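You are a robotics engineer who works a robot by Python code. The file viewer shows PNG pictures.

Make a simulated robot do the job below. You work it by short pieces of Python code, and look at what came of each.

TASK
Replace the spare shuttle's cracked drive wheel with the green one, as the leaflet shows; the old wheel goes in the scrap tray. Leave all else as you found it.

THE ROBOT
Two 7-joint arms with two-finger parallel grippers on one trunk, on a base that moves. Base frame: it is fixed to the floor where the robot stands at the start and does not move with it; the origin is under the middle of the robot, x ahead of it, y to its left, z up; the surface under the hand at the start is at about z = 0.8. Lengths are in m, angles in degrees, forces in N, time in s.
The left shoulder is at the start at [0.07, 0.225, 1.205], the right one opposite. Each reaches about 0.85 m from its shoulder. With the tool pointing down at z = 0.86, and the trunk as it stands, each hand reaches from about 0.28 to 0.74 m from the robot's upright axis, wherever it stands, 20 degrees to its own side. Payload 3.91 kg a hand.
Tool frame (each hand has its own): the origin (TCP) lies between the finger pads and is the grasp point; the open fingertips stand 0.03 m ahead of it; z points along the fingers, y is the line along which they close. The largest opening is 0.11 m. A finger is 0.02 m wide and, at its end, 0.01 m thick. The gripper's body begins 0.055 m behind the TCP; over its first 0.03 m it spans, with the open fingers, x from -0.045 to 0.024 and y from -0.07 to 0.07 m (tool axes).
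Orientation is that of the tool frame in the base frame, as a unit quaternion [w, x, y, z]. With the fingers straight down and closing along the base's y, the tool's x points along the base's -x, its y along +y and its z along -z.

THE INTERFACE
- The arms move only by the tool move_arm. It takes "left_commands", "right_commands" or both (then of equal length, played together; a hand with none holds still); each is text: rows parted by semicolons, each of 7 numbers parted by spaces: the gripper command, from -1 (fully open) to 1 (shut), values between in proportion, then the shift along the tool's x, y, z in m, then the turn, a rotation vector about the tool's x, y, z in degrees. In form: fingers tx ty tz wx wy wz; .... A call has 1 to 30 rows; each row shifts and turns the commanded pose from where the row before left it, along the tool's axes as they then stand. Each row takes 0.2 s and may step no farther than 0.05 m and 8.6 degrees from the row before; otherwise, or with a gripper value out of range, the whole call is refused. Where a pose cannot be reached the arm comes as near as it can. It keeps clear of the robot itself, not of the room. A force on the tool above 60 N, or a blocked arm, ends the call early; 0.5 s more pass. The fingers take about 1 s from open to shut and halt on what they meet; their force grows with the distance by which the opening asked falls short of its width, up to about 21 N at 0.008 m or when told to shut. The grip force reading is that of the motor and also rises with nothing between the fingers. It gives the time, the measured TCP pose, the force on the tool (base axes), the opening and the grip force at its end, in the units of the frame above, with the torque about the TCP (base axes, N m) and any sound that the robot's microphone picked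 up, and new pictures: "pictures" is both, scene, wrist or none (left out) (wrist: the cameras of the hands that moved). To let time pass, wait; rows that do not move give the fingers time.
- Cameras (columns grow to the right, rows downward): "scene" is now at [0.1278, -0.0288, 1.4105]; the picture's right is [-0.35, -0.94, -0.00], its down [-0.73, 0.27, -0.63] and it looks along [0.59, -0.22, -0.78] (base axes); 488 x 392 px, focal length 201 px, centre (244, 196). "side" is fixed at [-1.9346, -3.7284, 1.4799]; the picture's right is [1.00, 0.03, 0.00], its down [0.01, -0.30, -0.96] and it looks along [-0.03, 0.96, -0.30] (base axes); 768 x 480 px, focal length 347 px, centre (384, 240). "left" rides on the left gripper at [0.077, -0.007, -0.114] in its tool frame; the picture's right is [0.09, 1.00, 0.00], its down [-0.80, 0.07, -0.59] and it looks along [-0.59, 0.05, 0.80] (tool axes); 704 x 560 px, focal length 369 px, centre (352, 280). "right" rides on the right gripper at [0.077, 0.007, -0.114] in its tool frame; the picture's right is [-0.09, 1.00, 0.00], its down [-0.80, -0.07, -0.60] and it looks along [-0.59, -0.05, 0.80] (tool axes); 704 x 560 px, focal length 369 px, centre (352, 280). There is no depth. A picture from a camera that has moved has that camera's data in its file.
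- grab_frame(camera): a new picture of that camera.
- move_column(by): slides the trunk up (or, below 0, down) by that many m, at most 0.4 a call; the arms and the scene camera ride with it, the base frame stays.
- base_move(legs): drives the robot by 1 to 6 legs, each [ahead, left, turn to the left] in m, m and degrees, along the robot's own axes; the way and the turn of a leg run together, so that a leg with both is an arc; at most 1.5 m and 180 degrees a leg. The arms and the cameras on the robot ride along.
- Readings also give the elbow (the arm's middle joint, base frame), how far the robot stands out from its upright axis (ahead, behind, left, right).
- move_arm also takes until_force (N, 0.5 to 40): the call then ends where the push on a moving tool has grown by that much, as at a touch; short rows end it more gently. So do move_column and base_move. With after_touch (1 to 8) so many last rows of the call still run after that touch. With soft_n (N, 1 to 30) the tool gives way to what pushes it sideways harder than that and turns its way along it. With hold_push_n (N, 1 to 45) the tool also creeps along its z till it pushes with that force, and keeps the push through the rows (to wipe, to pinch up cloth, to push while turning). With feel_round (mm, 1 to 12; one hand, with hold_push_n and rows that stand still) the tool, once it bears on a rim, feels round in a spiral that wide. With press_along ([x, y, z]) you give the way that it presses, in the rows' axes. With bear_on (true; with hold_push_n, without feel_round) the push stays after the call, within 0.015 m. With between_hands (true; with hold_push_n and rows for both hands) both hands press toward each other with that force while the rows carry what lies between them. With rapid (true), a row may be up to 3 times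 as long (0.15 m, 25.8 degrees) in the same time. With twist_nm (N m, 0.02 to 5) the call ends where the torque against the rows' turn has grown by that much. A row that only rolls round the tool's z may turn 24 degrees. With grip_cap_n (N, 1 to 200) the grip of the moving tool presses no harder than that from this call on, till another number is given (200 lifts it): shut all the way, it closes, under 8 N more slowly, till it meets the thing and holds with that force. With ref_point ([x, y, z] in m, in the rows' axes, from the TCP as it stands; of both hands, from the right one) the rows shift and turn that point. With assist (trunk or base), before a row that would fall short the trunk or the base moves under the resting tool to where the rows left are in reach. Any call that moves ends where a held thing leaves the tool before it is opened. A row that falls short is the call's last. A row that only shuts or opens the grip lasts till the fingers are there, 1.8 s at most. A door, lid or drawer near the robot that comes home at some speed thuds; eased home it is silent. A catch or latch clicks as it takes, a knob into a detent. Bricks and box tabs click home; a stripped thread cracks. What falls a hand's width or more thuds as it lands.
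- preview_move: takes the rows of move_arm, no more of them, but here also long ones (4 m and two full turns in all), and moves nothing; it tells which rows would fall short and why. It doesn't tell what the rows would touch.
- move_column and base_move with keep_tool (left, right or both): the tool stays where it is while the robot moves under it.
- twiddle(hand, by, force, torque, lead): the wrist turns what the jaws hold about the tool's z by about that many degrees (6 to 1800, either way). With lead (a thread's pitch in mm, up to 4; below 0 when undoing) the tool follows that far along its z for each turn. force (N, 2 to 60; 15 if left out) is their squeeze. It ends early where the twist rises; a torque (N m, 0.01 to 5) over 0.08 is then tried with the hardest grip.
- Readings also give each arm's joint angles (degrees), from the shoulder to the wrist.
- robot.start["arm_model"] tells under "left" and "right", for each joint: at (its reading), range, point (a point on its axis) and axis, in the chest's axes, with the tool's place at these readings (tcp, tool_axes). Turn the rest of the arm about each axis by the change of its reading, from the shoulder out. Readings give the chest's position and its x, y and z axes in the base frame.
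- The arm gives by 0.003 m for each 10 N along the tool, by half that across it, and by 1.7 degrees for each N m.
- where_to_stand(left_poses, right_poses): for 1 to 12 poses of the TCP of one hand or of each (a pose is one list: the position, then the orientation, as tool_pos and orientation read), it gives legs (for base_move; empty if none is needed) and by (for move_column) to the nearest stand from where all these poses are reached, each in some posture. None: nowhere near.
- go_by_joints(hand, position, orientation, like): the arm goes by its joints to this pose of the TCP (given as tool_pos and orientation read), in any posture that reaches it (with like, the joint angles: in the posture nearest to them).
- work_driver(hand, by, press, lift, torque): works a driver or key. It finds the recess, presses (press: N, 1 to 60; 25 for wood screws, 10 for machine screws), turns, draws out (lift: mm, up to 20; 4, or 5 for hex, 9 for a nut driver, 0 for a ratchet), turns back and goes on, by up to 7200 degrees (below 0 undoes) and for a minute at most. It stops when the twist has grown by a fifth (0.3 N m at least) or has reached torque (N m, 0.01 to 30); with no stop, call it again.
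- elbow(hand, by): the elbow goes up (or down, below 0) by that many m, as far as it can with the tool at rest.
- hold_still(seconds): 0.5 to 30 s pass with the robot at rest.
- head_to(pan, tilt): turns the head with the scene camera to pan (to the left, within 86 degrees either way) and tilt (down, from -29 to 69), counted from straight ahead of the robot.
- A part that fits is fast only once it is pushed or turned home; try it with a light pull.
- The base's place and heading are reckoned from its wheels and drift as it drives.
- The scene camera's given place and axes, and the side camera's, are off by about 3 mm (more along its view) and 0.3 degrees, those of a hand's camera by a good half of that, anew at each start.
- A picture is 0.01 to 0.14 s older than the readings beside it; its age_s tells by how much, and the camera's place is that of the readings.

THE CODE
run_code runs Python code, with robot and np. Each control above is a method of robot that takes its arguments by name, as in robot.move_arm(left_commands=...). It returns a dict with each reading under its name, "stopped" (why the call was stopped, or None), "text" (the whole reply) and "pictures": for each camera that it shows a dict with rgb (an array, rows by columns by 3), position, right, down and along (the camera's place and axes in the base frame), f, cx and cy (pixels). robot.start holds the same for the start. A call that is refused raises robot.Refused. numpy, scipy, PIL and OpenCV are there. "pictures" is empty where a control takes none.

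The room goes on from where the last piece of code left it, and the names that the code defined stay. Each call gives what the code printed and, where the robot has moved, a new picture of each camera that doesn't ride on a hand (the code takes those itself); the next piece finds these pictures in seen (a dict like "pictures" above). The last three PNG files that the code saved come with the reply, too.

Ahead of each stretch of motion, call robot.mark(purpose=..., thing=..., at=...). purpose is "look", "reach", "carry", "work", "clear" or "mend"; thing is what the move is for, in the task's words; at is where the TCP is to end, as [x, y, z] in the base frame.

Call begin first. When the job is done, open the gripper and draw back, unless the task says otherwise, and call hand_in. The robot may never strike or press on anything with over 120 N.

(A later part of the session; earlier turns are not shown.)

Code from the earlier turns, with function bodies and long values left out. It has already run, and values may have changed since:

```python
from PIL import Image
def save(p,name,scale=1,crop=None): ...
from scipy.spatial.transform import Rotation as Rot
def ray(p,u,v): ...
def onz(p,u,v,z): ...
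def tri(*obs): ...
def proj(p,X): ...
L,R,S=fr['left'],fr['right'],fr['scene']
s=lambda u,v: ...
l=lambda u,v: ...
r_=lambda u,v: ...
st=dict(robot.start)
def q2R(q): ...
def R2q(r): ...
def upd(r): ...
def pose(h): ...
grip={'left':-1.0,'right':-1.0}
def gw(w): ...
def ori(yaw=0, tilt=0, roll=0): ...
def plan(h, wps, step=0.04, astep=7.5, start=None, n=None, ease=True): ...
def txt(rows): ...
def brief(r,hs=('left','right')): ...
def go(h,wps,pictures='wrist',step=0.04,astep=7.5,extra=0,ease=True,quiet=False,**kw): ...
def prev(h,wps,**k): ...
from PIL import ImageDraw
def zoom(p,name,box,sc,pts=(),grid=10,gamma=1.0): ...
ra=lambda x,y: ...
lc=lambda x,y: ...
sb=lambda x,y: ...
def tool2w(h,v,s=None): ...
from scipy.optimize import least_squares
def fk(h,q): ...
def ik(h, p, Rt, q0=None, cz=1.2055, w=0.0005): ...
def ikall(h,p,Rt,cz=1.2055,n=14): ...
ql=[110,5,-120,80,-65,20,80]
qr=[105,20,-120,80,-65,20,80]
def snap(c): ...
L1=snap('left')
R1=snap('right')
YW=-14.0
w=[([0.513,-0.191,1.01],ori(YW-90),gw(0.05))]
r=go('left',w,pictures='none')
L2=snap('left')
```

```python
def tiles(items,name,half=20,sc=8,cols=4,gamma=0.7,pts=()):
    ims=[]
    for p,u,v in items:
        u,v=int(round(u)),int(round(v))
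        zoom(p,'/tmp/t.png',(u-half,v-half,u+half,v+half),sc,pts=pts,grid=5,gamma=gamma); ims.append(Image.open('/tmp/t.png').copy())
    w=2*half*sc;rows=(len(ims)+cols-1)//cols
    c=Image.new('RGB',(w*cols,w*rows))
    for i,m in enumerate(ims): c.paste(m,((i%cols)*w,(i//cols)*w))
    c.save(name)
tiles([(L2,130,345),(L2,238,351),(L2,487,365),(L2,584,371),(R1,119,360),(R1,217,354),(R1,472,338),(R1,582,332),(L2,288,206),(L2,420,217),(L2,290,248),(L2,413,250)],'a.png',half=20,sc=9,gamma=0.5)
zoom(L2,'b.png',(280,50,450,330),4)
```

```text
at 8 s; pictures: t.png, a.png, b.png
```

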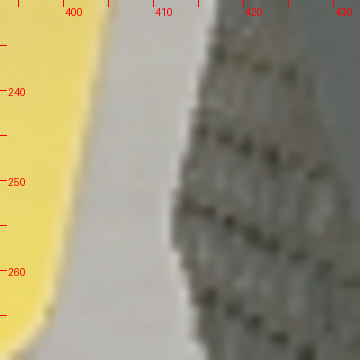

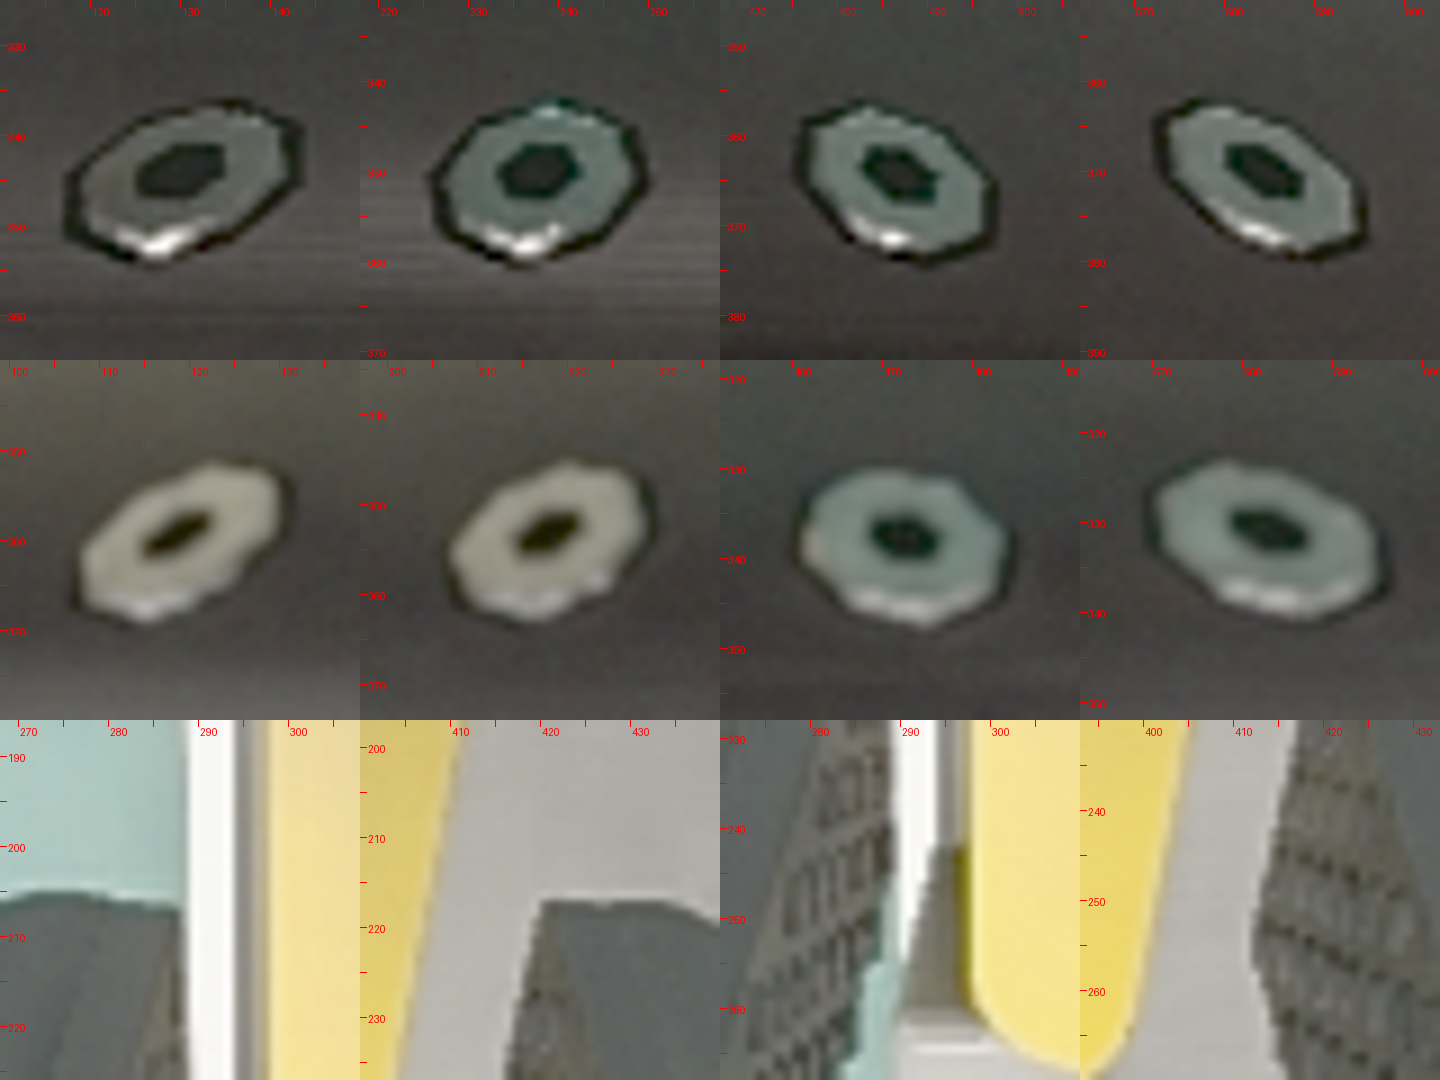

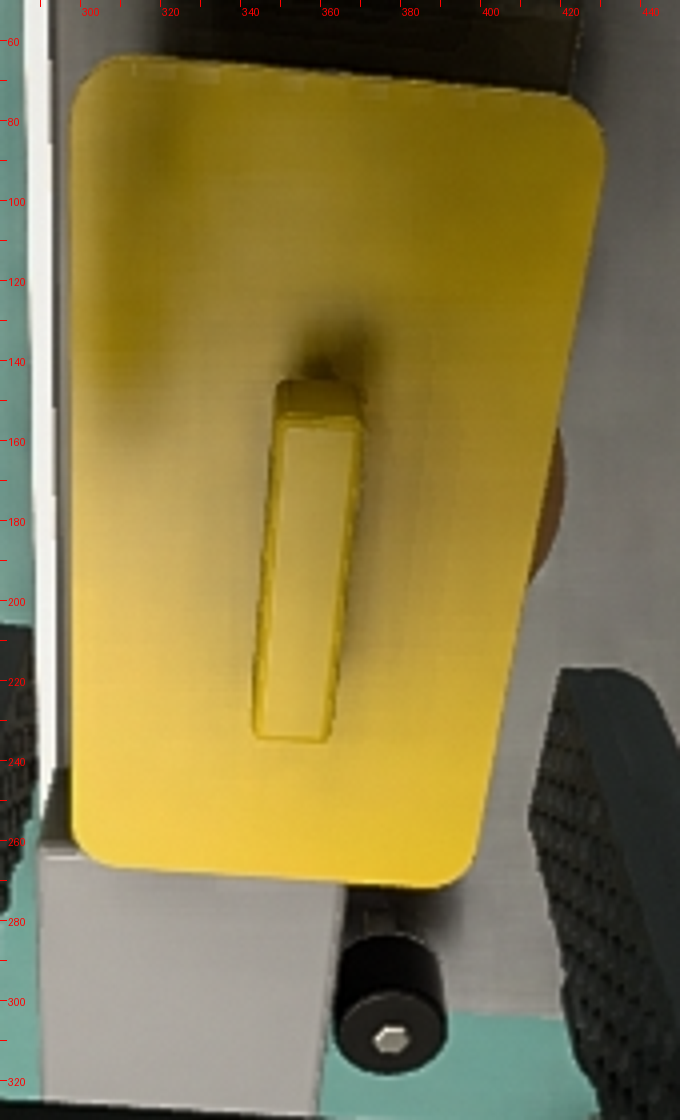

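```python
def zoom(p,name,box,sc,pts=(),grid=10,gamma=1.0):
    a=np.asarray(p['rgb']).astype(np.float32)/255
    a=(255*a**gamma).astype(np.uint8)
    im=Image.fromarray(a).crop(box).resize((int((box[2]-box[0])*sc),int((box[3]-box[1])*sc)),Image.BICUBIC)
    d=ImageDraw.Draw(im)
    if grid:
        for u in range((box[0]//grid+1)*grid,box[2],grid):
            x=(u-box[0])*sc; d.line([x,0,x,6],fill=(255,0,0)); 
            if (u//grid)%2==0: d.text((x+2,6),str(u),fill=(255,0,0))
        for v in range((box[1]//grid+1)*grid,box[3],grid):
            y=(v-box[1])*sc; d.line([0,y,6,y],fill=(255,0,0)); 
            if (v//grid)%2==0: d.text((8,y-4),str(v),fill=(255,0,0))
    for X in pts:
        u,v=proj(p,X); x,y=(u-box[0])*sc,(v-box[1])*sc
        d.line([x-3,y,x+3,y],fill=(255,0,255)); d.line([x,y-3,x,y+3],fill=(255,0,255))
    if name: im.save(name)
    return im
def tiles(items,name,half=20,sc=8,cols=4,gamma=0.7,pts=()):
    ims=[zoom(p,None,(int(round(u))-half,int(round(v))-half,int(round(u))+half,int(round(v))+half),sc,pts=pts,grid=5,gamma=gamma) for p,u,v in items]
    w=2*half*sc;rows=(len(ims)+cols-1)//cols
    c=Image.new('RGB',(w*min(cols,len(ims)),w*rows))
    for i,m in enumerate(ims): c.paste(m,((i%cols)*w,(i//cols)*w))
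    c.save(name)
for p,h in((L,'left'),(R,'right')):
    p['tp']=np.array(robot.start[h+'_tool_pos']);p['tq']=robot.start[h+'_orientation'];p['cam']=h;p['pre']=True
def camM(p): return np.array([p['right'],p['down'],p['along']]).T
for p in (L,L1,L2,R,R1):
    T=q2R(p['tq']);print(T.inv().apply(p['position']-p['tp']),(T.inv().as_matrix()@camM(p)).T.ravel())
CAL={'left':np.zeros(6),'right':np.zeros(6)}
def cor(p,cal=None,odo=None):
    # camera with the mount offset (camera axes) applied
    c=(cal or CAL)[p['cam']];M=camM(p)
    pos=p['position']+M@c[:3];M2=M@Rot.from_rotvec(c[3:]).as_matrix()
    if odo is not None and p.get('pre'):
        Z=Rot.from_euler('z',odo[2]).as_matrix();c0=np.array([0.55,-0.2,0]);pos=Z@(pos-c0)+c0+[odo[0],odo[1],0];M2=Z@M2
    q=dict(p);q.update(position=pos,right=M2[:,0],down=M2[:,1],along=M2[:,2]);return q
def t2w(p,v): return p['tp']+q2R(p['tq']).apply(v)
marks=[(L2,[(130.0,343.9),(237.9,350.0),(486.9,364.4),(584.4,369.9)]),(R1,[(118.8,359.3),(217.8,353.2),(472.6,337.6),(583.0,330.9)])]
tipsobs=[(L1,0.11,[(222.5,201.2),(227.5,241),(482.3,222.2),(470,258)]),(L2,0.05,[(288.2,207),(289.3,245),(420,216.8),(412,255)]),(R1,0.11,[(222,216.5),(234,253),(485.5,194),(480,235)])]
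WP={'plateL':[lc(1227,174),ra(1324,157)],'rollLn':[lc(934,599),ra(1176,709)],'rollLf':[l(339,316),r_(954,351),(L1,827/1.5,98.5/1.5)],
 'rollRf':[r_(625,299),(L1,274.5/1.5,47.5/1.5)],'rollRn':[r_(650,228),(L2,377.8,309.6)],
 'restA':[(R,170+588/4,140+203/4),(L1,134.5/1.5,96.5/1.5)],'restB':[(R,170+576/4,140+320/4),(L1,157.5/1.5,174/1.5)],'hole':[(R,170+538/4,140+256/4),(L1,122.5/1.5,134.5/1.5)],
 'hNL':[ra(924,494),lc(172,226),(L2,349,154)],'hFL':[ra(882,577),lc(184,313),(L2,370.5,155.5)],'hFR':[ra(570,528),(L2,362,235.8)],'hNR':[ra(610,446),(L2,343.3,234.5)]}
WS={}
def bundle(verbose=True):
    global ODO,PT,GEO
    names=list(WP);X0=[tri(*WP[n])[0] for n in names]
    g0=np.array([0.024,-0.065,0.022,0.04,0.01,0.03,0.0])
    def f(x):
        cal={'left':x[:6],'right':x[6:12]};odo=x[12:15];g=x[15:22];X=x[22:].reshape(-1,3);res=[]
        for h in cal: res+=list(cal[h]/np.array([.0017,.0017,.003,.003,.003,.003]))
        res+=list(odo/[.005,.005,.005]);res+=list((g-g0)/[.002,.02,.02,.02,.0005,.0015,.0007])
        for p,uv in marks:
            q=cor(p,cal)
            for y,o in zip((-g[3],-g[2],g[2],g[3]),uv): res+=list((np.array(proj(q,t2w(p,[g[0],y,g[1]])))-o)/0.7)
        for p,w,uv in tipsobs:
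            q=cor(p,cal)
            for (sx,sy),o in zip(((1,-1),(-1,-1),(1,1),(-1,1)),uv):
                if o is not None: res+=list((np.array(proj(q,t2w(p,[sx*g[4],sy*(w/2+g[6]),g[5]])))-o)/0.8)
        for n,Xi in zip(names,X):
            for p,u,v in WP[n]: res+=list((np.array(proj(cor(p,cal,odo),Xi))-[u,v])/WS.get(n,1.0))
        return np.array(res)
    s=least_squares(f,np.concatenate([np.zeros(15),g0,np.ravel(X0)]),x_scale=1e-3,loss='soft_l1',f_scale=1.5)
    x=s.x;CAL['left']=x[:6];CAL['right']=x[6:12];ODO=x[12:15];GEO=x[15:22];PT=dict(zip(names,x[22:].reshape(-1,3)))
    if verbose:
        print('cal',CAL,'odo',ODO,'geo',GEO,'rms',np.sqrt(np.mean(s.fun**2)))
        for n in names: print(n,PT[n],[tuple(np.round(np.array(proj(cor(p,None,ODO),PT[n]))-[u,v],1).tolist()) for p,u,v in WP[n]])
bundle()
hc=np.mean([PT[k] for k in('hNL','hFL','hFR','hNR')],0);print('handle',hc)
c2=cor(L2)
e=[onz(c2,u,v,0.917) for u,v in[(297.8,90),(297.8,250),(430,100),(399.3,258),(320,64.3),(415,73.2)]]
print(e,[np.degrees(np.arctan2(*(e[i]-e[i+1])[[1,0]])) for i in(0,2,4)])
```

```text
[ 0.0771 -0.006  -0.1146] [ 0.0883  0.996  -0.0015 -0.8008  0.0701 -0.5948 -0.5923  0.0538  0.8039]
[ 0.0775 -0.0069 -0.1133] [ 0.0883  0.9961 -0.0002 -0.802   0.0711 -0.5931 -0.5908  0.0526  0.805 ]
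[ 0.0779 -0.0076 -0.1141] [ 0.0877  0.9961  0.0001 -0.8026  0.0707 -0.5925 -0.5902  0.0519  0.8057]
[ 0.0781  0.0067 -0.1158] [-0.0886  0.996  -0.0001 -0.8012 -0.0714 -0.5941 -0.5918 -0.0525  0.8043]
[ 0.077   0.0057 -0.1136] [-0.086   0.9963 -0.0003 -0.8001 -0.0692 -0.5958 -0.5936 -0.051   0.8031]
cal {'left': array([ 0.0002, -0.0014, -0.005 , -0.0021, -0.0008,  0.004 ]), 'right': array([ 0.0013,  0.0007, -0.0044,  0.0005, -0.0057,  0.0019])} odo [ 0.0032 -0.0005 -0.0006] geo [ 0.0232 -0.0644  0.0264  0.0481  0.0098  0.0312  0.0027] rms 1.071543672146283
plateL [ 0.5049 -0.035   0.8179] [(0.1, -0.2), (-0.0, 0.2)]
rollLn [ 0.5717 -0.0823  0.892 ] [(0.0, -0.2), (-0.0, 0.2)]
rollLf [ 0.6225 -0.0947  0.8912] [(-0.8, -1.1), (-1.3, -0.6), (2.8, 1.1)]
rollRf [ 0.5633 -0.3308  0.8862] [(-0.4, 0.5), (0.2, -0.3)]
rollRn [ 0.5141 -0.3157  0.8906] [(-0.0, 0.2), (-0.2, -0.1)]
restA [ 0.5706 -0.4414  0.82  ] [(0.1, -0.1), (-0.0, 0.1)]
restB [ 0.6094 -0.4512  0.8198] [(0.0, -0.0), (-0.0, 0.0)]
hole [ 0.5868 -0.4596  0.8191] [(0.1, -0.1), (-0.0, 0.1)]
hNL [ 0.5139 -0.1678  0.9377] [(0.2, 0.5), (0.6, -0.4), (-0.0, 0.7)]
hFL [ 0.5248 -0.1702  0.9382] [(0.3, 0.1), (0.5, -0.2), (0.1, 0.7)]
hFR [ 0.5137 -0.2156  0.9382] [(-0.1, 0.2), (-0.1, -0.0)]
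hNR [ 0.5029 -0.2129  0.9382] [(-0.1, 0.3), (-0.3, -0.1)]
handle [ 0.5138 -0.1916  0.9381]
[array([ 0.4923, -0.1374,  0.917 ]), array([ 0.4686, -0.2314,  0.917 ]), array([ 0.5594, -0.1531,  0.917 ]), array([ 0.5352, -0.2489,  0.917 ]), array([ 0.506, -0.128,  0.917]), array([ 0.5523, -0.1394,  0.917 ])] [np.float64(75.87759687480072), np.float64(75.86505320102198), np.float64(166.13513148315752)]
at 8 s; pictures: none, as the robot has not moved
```

```python
for i in range(3):
    p=snap('left');print(p['position'],p['along'],p['age_s'])
tiles([(p,288,206),(p,420,217),(L2,288,206),(L2,420,217)],'a.png',half=20,sc=9,gamma=0.5)
zoom(p,'b.png',(180,180,530,350),4,gamma=0.5)
print(fk('left',st['left_joint angles'])[0]@np.array(st['chest axes'])+st['chest position'],st['left_tool_pos'])
```

```text
[ 0.5229 -0.1118  1.1251] [-0.0876 -0.5858 -0.8058] 0.096
[ 0.5229 -0.1118  1.1251] [-0.0876 -0.5858 -0.8058] 0.096
[ 0.5229 -0.1118  1.1251] [-0.0876 -0.5858 -0.8058] 0.096
[ 0.5078 -0.1865  1.0125] [0.5121, -0.1893, 1.011]
at 8 s; pictures: a.png, b.png
```

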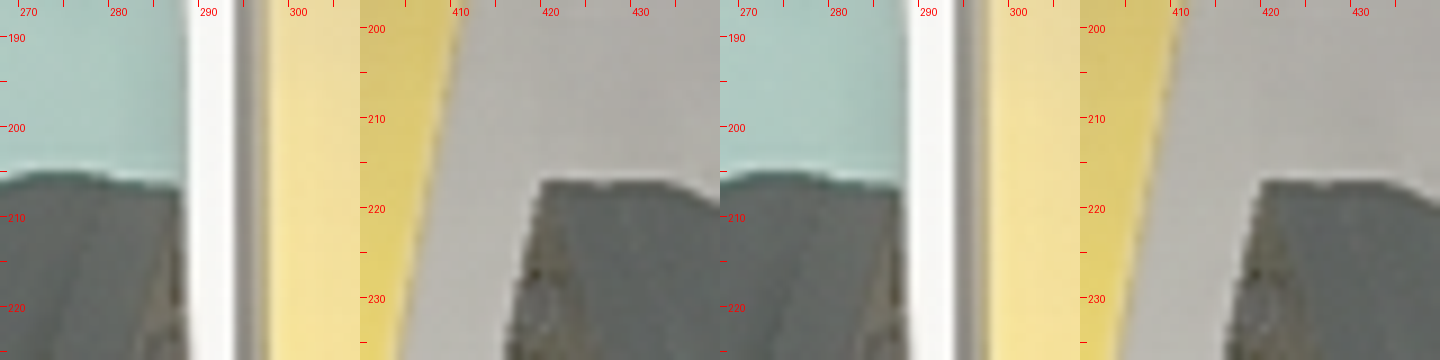

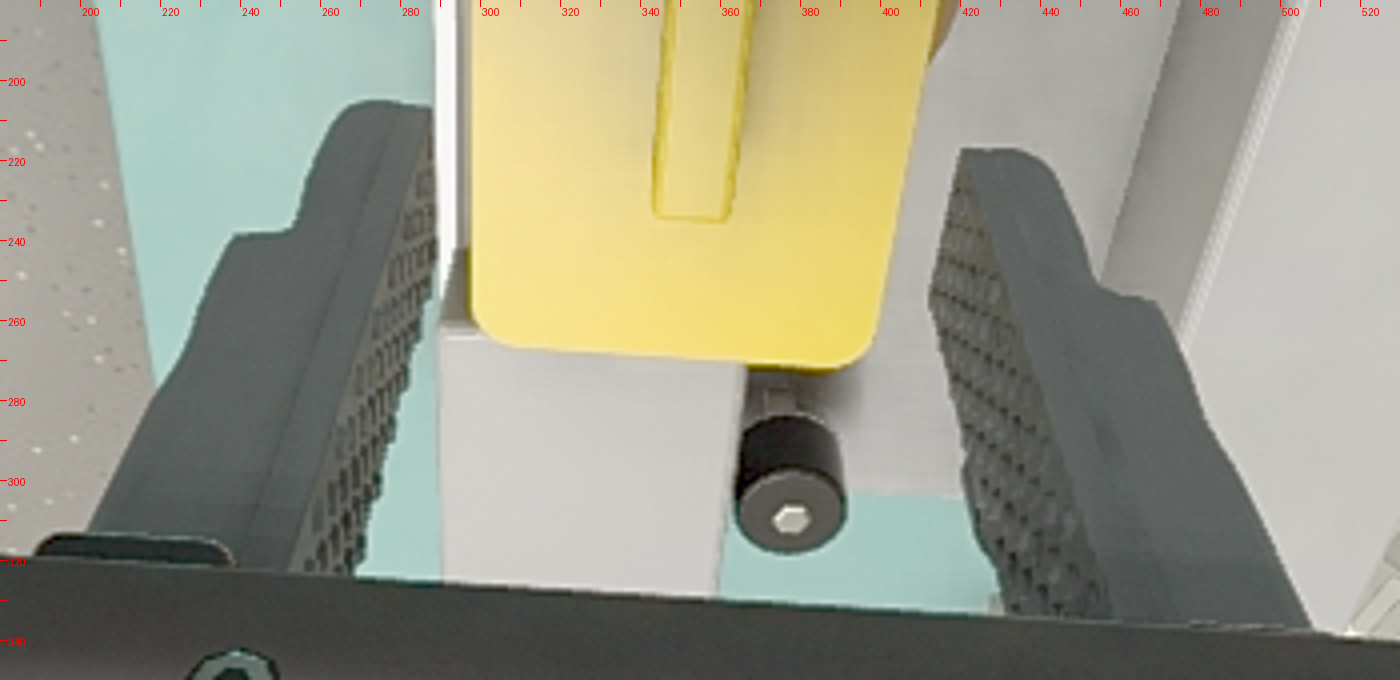

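```python
MOUNT={}
ALLP={'left':[L,L1,L2],'right':[R,R1]}
def remount():
    for h,ps in ALLP.items():
        t=np.mean([q2R(p['tq']).inv().apply(p['position']-p['tp']) for p in ps],0)
        Rm=Rot.from_matrix([q2R(p['tq']).inv().as_matrix()@camM(p) for p in ps]).mean().as_matrix()
        MOUNT[h]=(t,Rm)
remount()
def toolcam(h,cal=None,rgb=None):
    t,M=MOUNT[h];c=(cal or CAL)[h];M2=M@Rot.from_rotvec(c[3:]).as_matrix()
    return dict(position=t+M@c[:3],right=M2[:,0],down=M2[:,1],along=M2[:,2],f=369.4,cx=352.,cy=280.,rgb=rgb)
WT=0.5
def cor(p,cal=None,odo=None):
    c=(cal or CAL)[p['cam']];t,Mm=MOUNT[p['cam']];T=q2R(p['tq'])
    key=('base',WT,t.tobytes())
    if p.get('key')!=key:
        p['key']=key;p['pos0']=(1-WT)*p['position']+WT*(p['tp']+T.apply(t))
        p['M0']=Rot.from_matrix([camM(p),T.as_matrix()@Mm]).mean(weights=[1-WT+1e-9,WT+1e-9]).as_matrix()
    M=p['M0'];pos=p['pos0']+M@c[:3];M2=M@Rot.from_rotvec(c[3:]).as_matrix()
    if odo is not None and p.get('pre'):
        Z=Rot.from_euler('z',odo[2]).as_matrix();c0=np.array([0.55,-0.2,0]);pos=Z@(pos-c0)+c0+[odo[0],odo[1],0];M2=Z@M2
    q=dict(p);q.update(position=pos,right=M2[:,0],down=M2[:,1],along=M2[:,2]);return q
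def bundle(verbose=True):
    global ODO,PT,GEO
    names=list(WP);X0=[tri(*WP[n])[0] for n in names]
    g0=np.array([0.024,-0.065,0.026,0.048,0.01,0.03,0.0,0.0027])
    def f(x):
        cal={'left':x[:6],'right':x[6:12]};odo=x[12:15];g=x[15:23];X=x[23:].reshape(-1,3);res=[]
        for h in cal: res+=list(cal[h]/np.array([.0017,.0017,.003,.003,.003,.003]))
        res+=list(odo/[.005,.005,.005]);res+=list((g-g0)/[.002,.02,.02,.02,.0005,.001,.0007,.003])
        for p,uv in marks:
            q=toolcam(p['cam'],cal)
            for y,o in zip((-g[3],-g[2],g[2],g[3]),uv): res+=list((np.array(proj(q,[g[0],y,g[1]]))-o)/0.5)
        for p,w,uv in tipsobs:
            q=toolcam(p['cam'],cal)
            for (sx,sy),o in zip(((1,-1),(-1,-1),(1,1),(-1,1)),uv):
                if o is not None: res+=list((np.array(proj(q,[sx*g[4],sy*(w/2+(g[6] if w>0.1 else g[7])),g[5]]))-o)/0.7)
        cc={}
        for n,Xi in zip(names,X):
            for p,u,v in WP[n]:
                if id(p) not in cc: cc[id(p)]=cor(p,cal,odo)
                res+=list((np.array(proj(cc[id(p)],Xi))-[u,v])/WS.get(n,1.0))
        return np.array(res)
    s=least_squares(f,np.concatenate([np.zeros(15),g0,np.ravel(X0)]),x_scale=1e-3,loss='soft_l1',f_scale=1.5)
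    x=s.x;CAL['left']=x[:6];CAL['right']=x[6:12];ODO=x[12:15];GEO=x[15:23];PT=dict(zip(names,x[23:].reshape(-1,3)))
    print('cal',CAL,'odo',ODO,'geo',GEO,'rms',np.sqrt(np.mean(s.fun**2)))
    if verbose:
        for n in names: print(n,PT[n],[tuple(np.round(np.array(proj(cor(p,None,ODO),PT[n]))-[u,v],1).tolist()) for p,u,v in WP[n]])
bundle()
hc=np.mean([PT[k] for k in('hNL','hFL','hFR','hNR')],0);print('handle',hc)
print([onz(cor(L2),359.5,145,z) for z in (0.915,0.92,0.925)],(PT['hNL']+PT['hFL'])/2)
```

```text
cal {'left': array([-0.0006, -0.0015, -0.0008, -0.0004,  0.0008,  0.0028]), 'right': array([ 0.0006,  0.0007,  0.0013,  0.0013, -0.0033,  0.    ])} odo [ 0.0008 -0.0017 -0.0001] geo [ 0.0232 -0.0634  0.0251  0.0457  0.0095  0.0298  0.0006  0.0031] rms 0.4265902485494325
plateL [ 0.5042 -0.0374  0.8134] [(-0.0, 0.1), (0.0, -0.2)]
rollLn [ 0.5713 -0.0845  0.8876] [(0.0, -0.0), (-0.0, 0.0)]
rollLf [ 0.6233 -0.0963  0.8867] [(-0.1, 0.3), (-1.5, 0.2), (0.7, -0.4)]
rollRf [ 0.5652 -0.3326  0.8802] [(-0.7, 0.9), (0.4, -0.5)]
rollRn [ 0.5142 -0.3178  0.8873] [(0.0, -0.1), (0.1, 0.0)]
restA [ 0.5726 -0.4432  0.8146] [(-0.2, 0.2), (0.1, -0.2)]
restB [ 0.6116 -0.453   0.8144] [(-0.2, 0.4), (0.1, -0.3)]
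hole [ 0.5889 -0.4614  0.8138] [(-0.2, 0.3), (0.1, -0.2)]
hNL [ 0.5136 -0.1703  0.9335] [(0.3, 0.0), (0.4, -0.4), (0.4, 0.5)]
hFL [ 0.5245 -0.1726  0.934 ] [(0.3, -0.3), (0.3, -0.2), (0.5, 0.4)]
hFR [ 0.5134 -0.2181  0.9344] [(0.1, -0.2), (0.2, 0.1)]
hNR [ 0.5027 -0.2155  0.9344] [(0.1, -0.1), (0.1, 0.0)]
handle [ 0.5136 -0.1941  0.9341]
[array([ 0.5191, -0.1718,  0.915 ]), array([ 0.5192, -0.1704,  0.92  ]), array([ 0.5193, -0.1689,  0.925 ])] [ 0.519  -0.1715  0.9338]
at 8 s; pictures: none, as the robot has not moved
```

```python
YW=-14.0
COV=np.array([0.5136,-0.1941,0.950])
robot.mark(purpose='reach',thing='shuttle cover',at=COV.tolist())
r=go('left',[(COV,ori(YW-90),gw(0.028))],pictures='none',step=0.025)
def hold(h,g,n=1,pictures='none',**kw):
    r=upd(robot.move_arm(**{h+'_commands':txt([[g,0,0,0,0,0,0]]*n)},pictures=pictures,**kw));grip[h]=g;brief(r,(h,));return r
L3=snap('left');ALLP['left'].append(L3)
print(st['right_tool_pos'],snap('right')['position'],R1['tp'],R1['position'])
save(L3,'a.png',2,(150,50,550,350))
c=cor(L3);print([onz(c,*proj(c,PT[k]),0.934) for k in('hNL',)],[proj(c,PT[k]) for k in('hNL','hFL','hFR','hNR')])
zoom(c,'a.png',(250,100,470,330),4,pts=[PT[k] for k in('hNL','hFL','hFR','hNR')])
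```

```text
t 10.8 stopped: None
left pos [0.5125, -0.193, 0.9507] z [-0.0053  0.0035 -1.    ] y [ 0.97   -0.2429 -0.006 ] F [-0.1, 0.7, -0.4] M [-0.02, -0.02, 0.0] w 0.0282 g 0.1 J [121.9, 9.5, -122.7, 108.2, -55.2, 22.0, 96.4]
  > left joints allow a turn about the tool's z of: [280.0, -80.0]
[0.5003, -0.7055, 1.1606] [ 0.391  -0.6448  1.2168] [ 0.5009 -0.7077  1.1594] [ 0.3909 -0.6472  1.2151]
[array([ 0.5137, -0.1701,  0.934 ])] [(np.float64(347.89769576412766), np.float64(193.9882823901463)), (np.float64(377.3991403072423), np.float64(196.06032133216246)), (np.float64(364.96377083714964), np.float64(294.00341497549203)), (np.float64(340.402757360927), np.float64(292.33079864314095))]
at 11 s; pictures: scene, side, a.png
```

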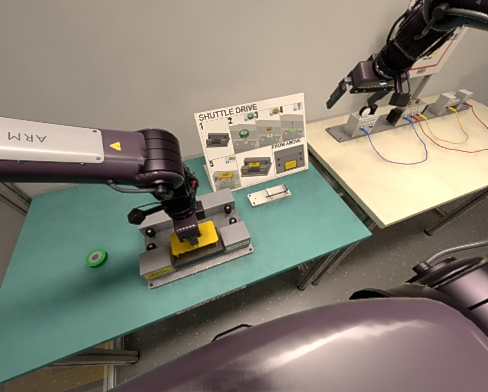

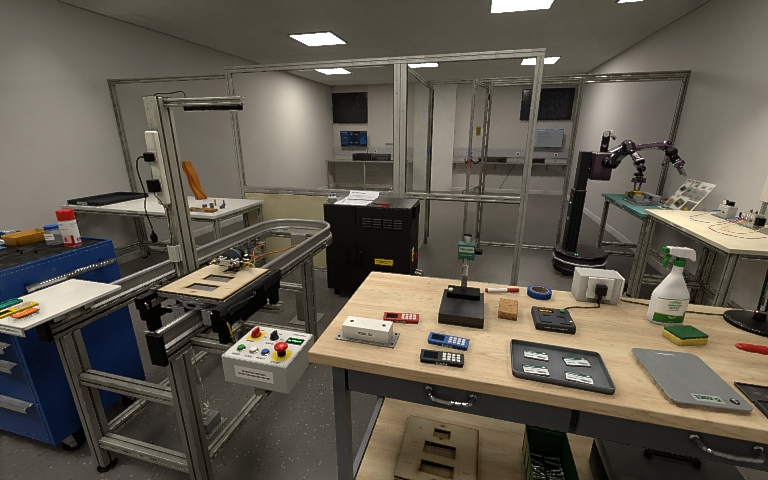

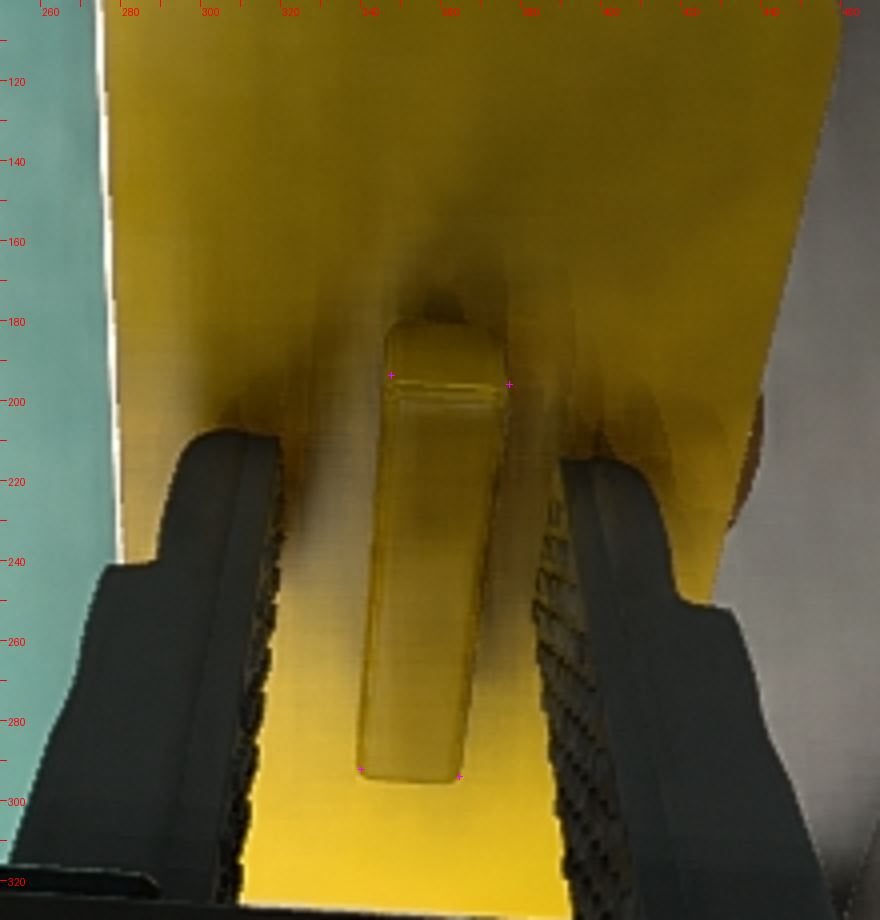

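```python
tc=toolcam('left')
hp=np.array([onz(tc,u,v,0.0165) for u,v in[(346.3,195),(376.5,197),(365,295.5),(339.5,294)]]);print(hp,hp.mean(0))
# own record of the commanded pose, so that reading noise is not fed into the moves
CMD={h:pose(h) for h in('left','right')}
CMD['left']=(0.5*(COV+pose('left')[0]),Rot.concatenate([ori(YW-90),pose('left')[1]]).mean(weights=[0.3,0.7]))
def meas(h): return np.array(st[h+'_tool_pos'],float),q2R(st[h+'_orientation'])
def pose(h): return CMD[h]
def run(h,rows,pictures='none',gain=0.25,quiet=False,**kw):
    for i in range(0,len(rows),30):
        ch=rows[i:i+30]
        r=upd(robot.move_arm(**{h+'_commands':txt(ch)},pictures=pictures,**kw))
        grip[h]=ch[-1][0]
        p,Rr=CMD[h]
        for w in ch: p=p+Rr.apply(w[1:4]);Rr=Rr*Rot.from_rotvec(w[4:7],degrees=True)
        pm,Rm=meas(h);dp=pm-p;dr=(Rr.inv()*Rm).as_rotvec()
        if r['stopped'] or np.linalg.norm(dp)>0.006 or any(k in kw for k in('hold_push_n','soft_n')): CMD[h]=(pm,Rm)
        else: CMD[h]=(p+gain*dp,Rr*Rot.from_rotvec(gain*dr))
        if r['stopped']: break
    if not quiet: brief(r,(h,));print('   meas-cmd mm',(dp*1000).round(1),'deg',np.degrees(dr).round(2))
    return r
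def go(h,wps,step=0.04,astep=7.5,extra=0,ease=True,**kw):
    rows=plan(h,wps,step,astep,ease=ease);rows+=[[rows[-1][0],0,0,0,0,0,0]]*extra
    return run(h,rows,**kw)
def hold(h,g,n=1,**kw): return run(h,[[g,0,0,0,0,0,0]]*n,**kw)
dy=hp.mean(0)[1]
r=run('left',[[gw(0.02),0,dy,0,0,0,0],[1,0,0,0,0,0,0],[1,0,0,0,0,0,0]])
COVGRASP=CMD['left'];L4=snap('left');ALLP['left'].append(L4)
save(L4,'a.png',2,(150,20,550,350))
```

```text
[[ 0.0227 -0.0044  0.0165]
 [ 0.0228  0.0069  0.0165]
 [-0.0248  0.0077  0.0165]
 [-0.0249 -0.0038  0.0165]] [-0.001   0.0016  0.0165]
t 11.9 stopped: None
left pos [0.5138, -0.1929, 0.9492] z [-0.0049  0.0063 -1.    ] y [ 0.97   -0.2429 -0.0063] F [1.6, 2.0, 1.4] M [0.03, -0.03, -0.02] w 0.0111 g 20.7 J [121.7, 9.3, -122.8, 107.8, -55.2, 22.2, 96.2]
  > left joints allow a turn about the tool's z of: [280.0, -80.0]
   meas-cmd mm [-0.8  1.  -1.1] deg [0.12 0.2  0.02]
at 12 s; pictures: scene, side, a.png
```

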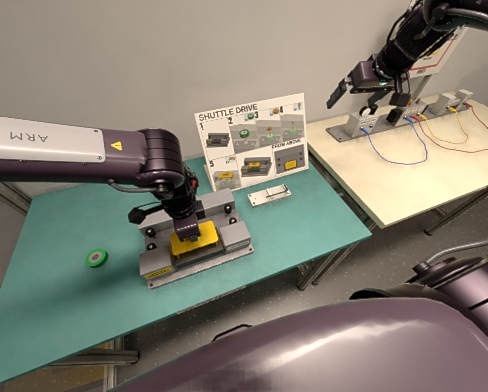

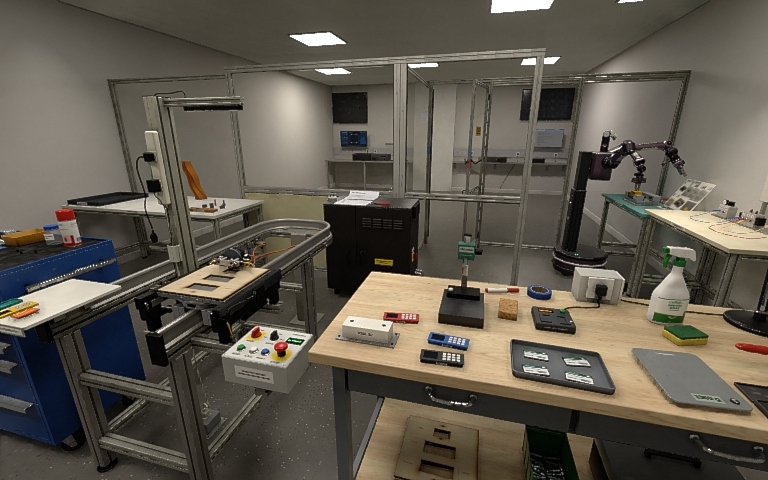

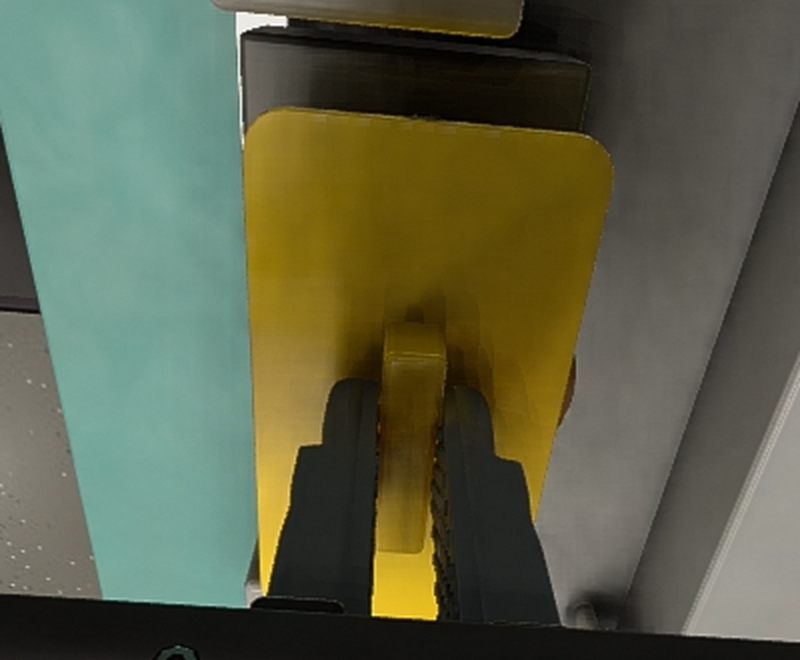

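```python
robot.mark(purpose='carry',thing='shuttle cover',at=[0.545,0.035,0.885])
p0,R0=CMD['left']
r=go('left',[(p0+[0,0,0.02],R0)],step=0.005,ease=False,until_force=28)
L5=snap('left');ALLP['left'].append(L5)
save(L5,'a.png',2,(150,20,550,350))
```

```text
t 13.4 stopped: None
left pos [0.5142, -0.193, 0.9707] z [-0.0053  0.0035 -1.    ] y [ 0.97   -0.2429 -0.006 ] F [-0.3, 0.9, -1.5] M [0.02, 0.02, 0.0] w 0.0111 g 21.4 J [124.4, 10.1, -121.7, 108.3, -56.1, 24.8, 96.3]
  > left joints allow a turn about the tool's z of: [280.0, -80.0]
  > heard: pop
   meas-cmd mm [-0.2  0.7  0.6] deg [ 0.07 -0.01  0.01]
at 13 s; pictures: scene, side, a.png
```

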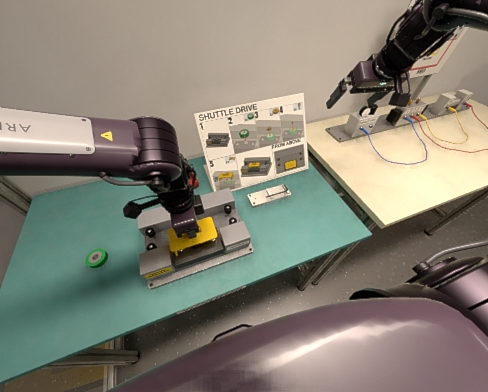

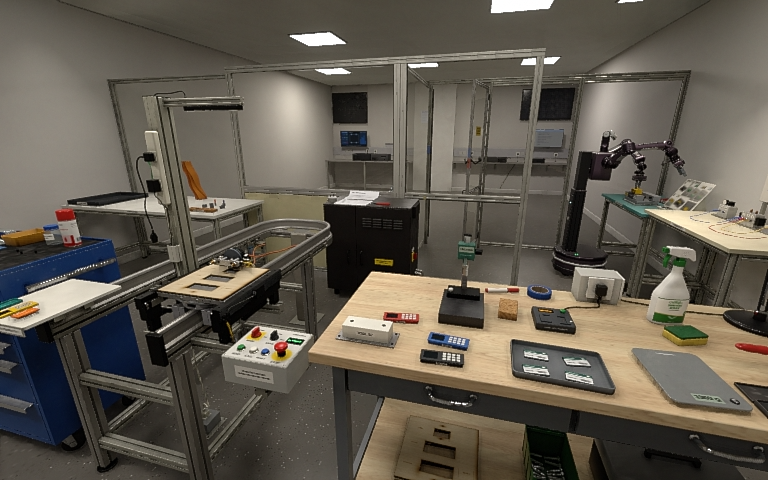

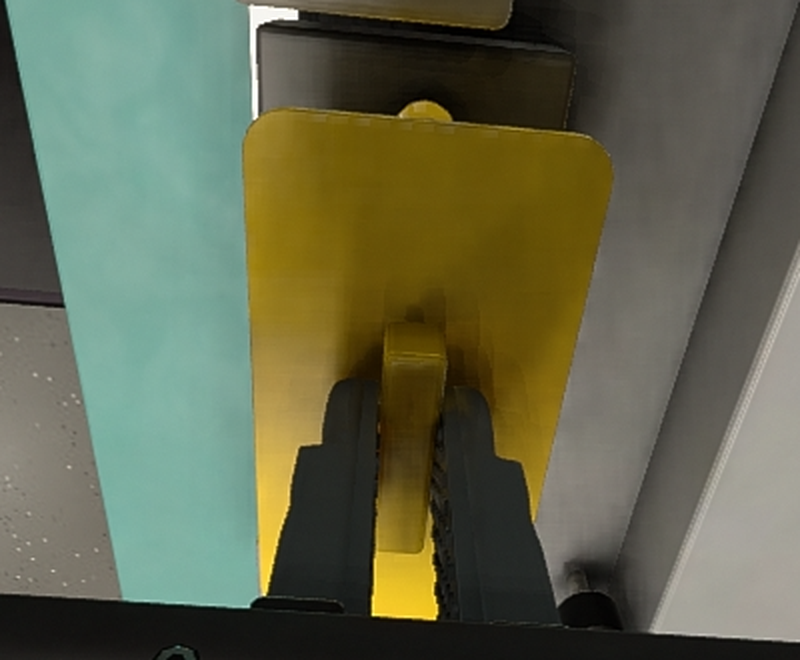

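```python
U=np.array([np.cos(np.radians(YW)),np.sin(np.radians(YW)),0]);V=np.array([-U[1],U[0],0])
def uv(u,v,z): return U*u+V*v+[0,0,z]
def touv(p): return np.array([p@U,p@V,p[2]])
PARK=uv(0.52,0.33,0.905)
robot.mark(purpose='carry',thing='shuttle cover',at=uv(0.52,0.33,0.885).tolist())
p0,R0=CMD['left'];RC=ori(YW-90)
w=[(p0+[0,0,0.03],RC),(uv(0.54,0.0,1.01),RC),(uv(0.52,0.27,0.99),RC),(uv(0.52,0.33,0.95),RC),(PARK,RC)]
prev('left',w+[(uv(0.52,0.33,0.875),RC)])
r=go('left',w)
r=go('left',[(uv(0.52,0.33,0.870),RC)],step=0.003,ease=False,until_force=3)
L6=snap('left');ALLP['left'].append(L6);save(L6,'a.png',1.5)
```

```text
every row is in reach
t 17.4 stopped: None
left pos [0.5839, 0.1943, 0.9022] z [ 0.0028 -0.0003 -1.    ] y [ 0.9697 -0.2441  0.0028] F [0.7, -0.7, -0.9] M [0.01, 0.0, 0.04] w 0.0111 g 21.5 J [130.7, 80.2, -141.7, 112.0, -76.7, 1.5, 29.2]
  > left joints allow a turn about the tool's z of: [200.0, -140.0]
   meas-cmd mm [-0.5 -0.1 -2.8] deg [-0.16  0.02  0.13]
t 20.6 stopped: stopped in row 12 (left hand): the force on the tool changed by as much as was asked; the commanded pose now lies on the row's line, as far along as the tool got
left pos [0.5834, 0.1957, 0.8701] z [ 0.  0. -1.] y [ 0.9697 -0.2441  0.    ] F [-1.2, 0.0, -0.2] M [0.01, 0.01, -0.03] w 0.0111 g 20.8 J [110.8, 80.8, -126.9, 109.5, -73.1, -2.5, 27.4]
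  > left joints allow a turn about the tool's z of: [200.0, -140.0]
  > stopped in row 12 (left hand): the force on the tool changed by as much as was asked; the commanded pose now lies on the row's line, as far along as the tool got
   meas-cmd mm [-1.   1.3  0.1] deg [-0.    0.    0.13]
at 21 s; pictures: scene, side, a.png
```

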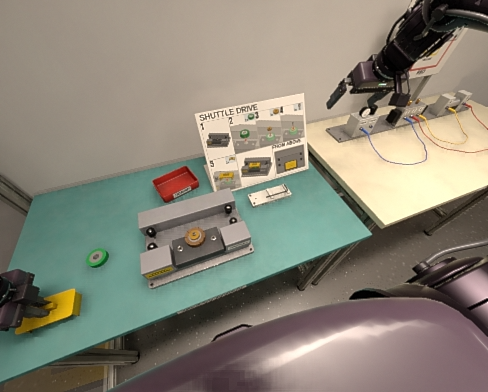

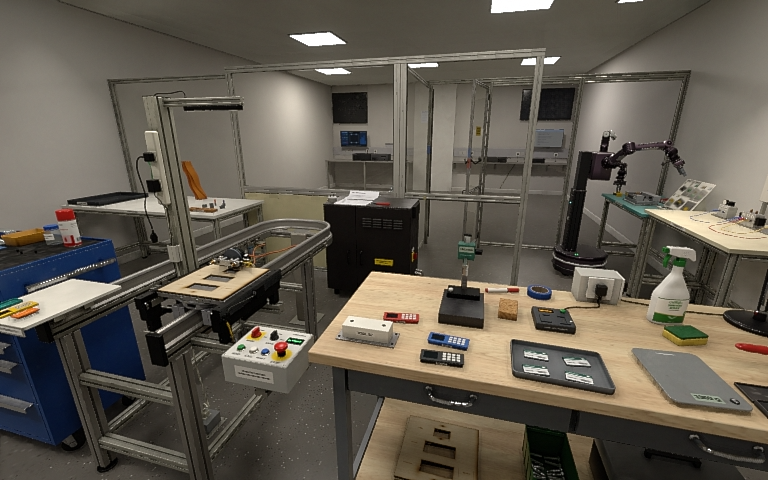

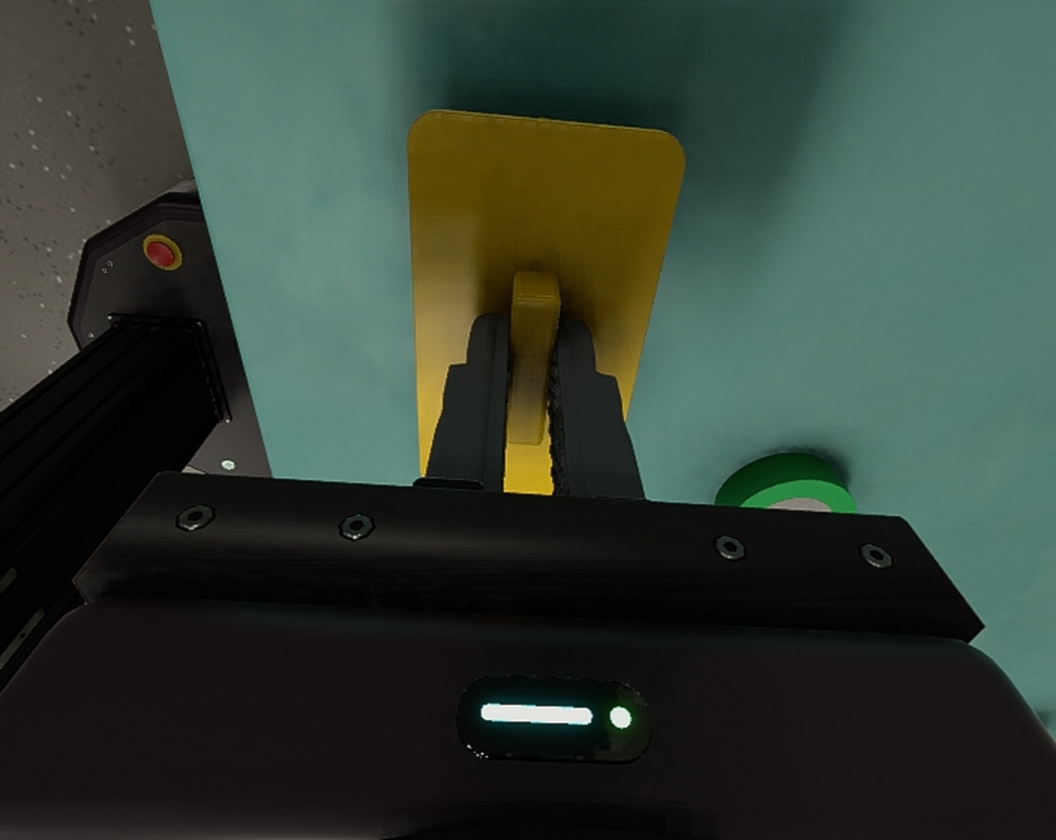

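```python
Lc,Rc=cor(L,None,ODO),cor(R,None,ODO)
print('deck far-left corner',tri((Lc,675/4,510/4),(cor(L4),150+588/2,20+66/2),(cor(L2),424,48)))
print('leg bottom',[touv(onz(Lc,592/4,110/4,z)) for z in(0.87,0.88)],[touv(onz(Rc,470+313/6,70+150/6,z)) for z in(0.87,0.88)],touv(hc))
print('plate bottom / table', tri((cor(L1),399/1.5,475/1.5),(cor(L2),1117/2,512/2)))
S3=seen['scene']
zoom(S3,'a.png',(0,240,130,350),8)
zoom(S3,'b.png',(130,180,300,300),8)
```

```text
deck far-left corner (array([ 0.5632, -0.1359,  0.874 ]), [0.00012270180520659394, 0.0003826926581357828, 0.0003444406411063206])
leg bottom [array([ 0.5187, -0.0133,  0.87  ]), array([ 0.5169, -0.0091,  0.88  ])] [array([ 0.5186, -0.1141,  0.87  ]), array([ 0.5176, -0.1185,  0.88  ])] [ 0.5453 -0.0641  0.9341]
plate bottom / table (array([ 0.6374, -0.2485,  1.0149]), [0.05660239224959889, 0.056602392249598836])
at 21 s; pictures: a.png, b.png
```

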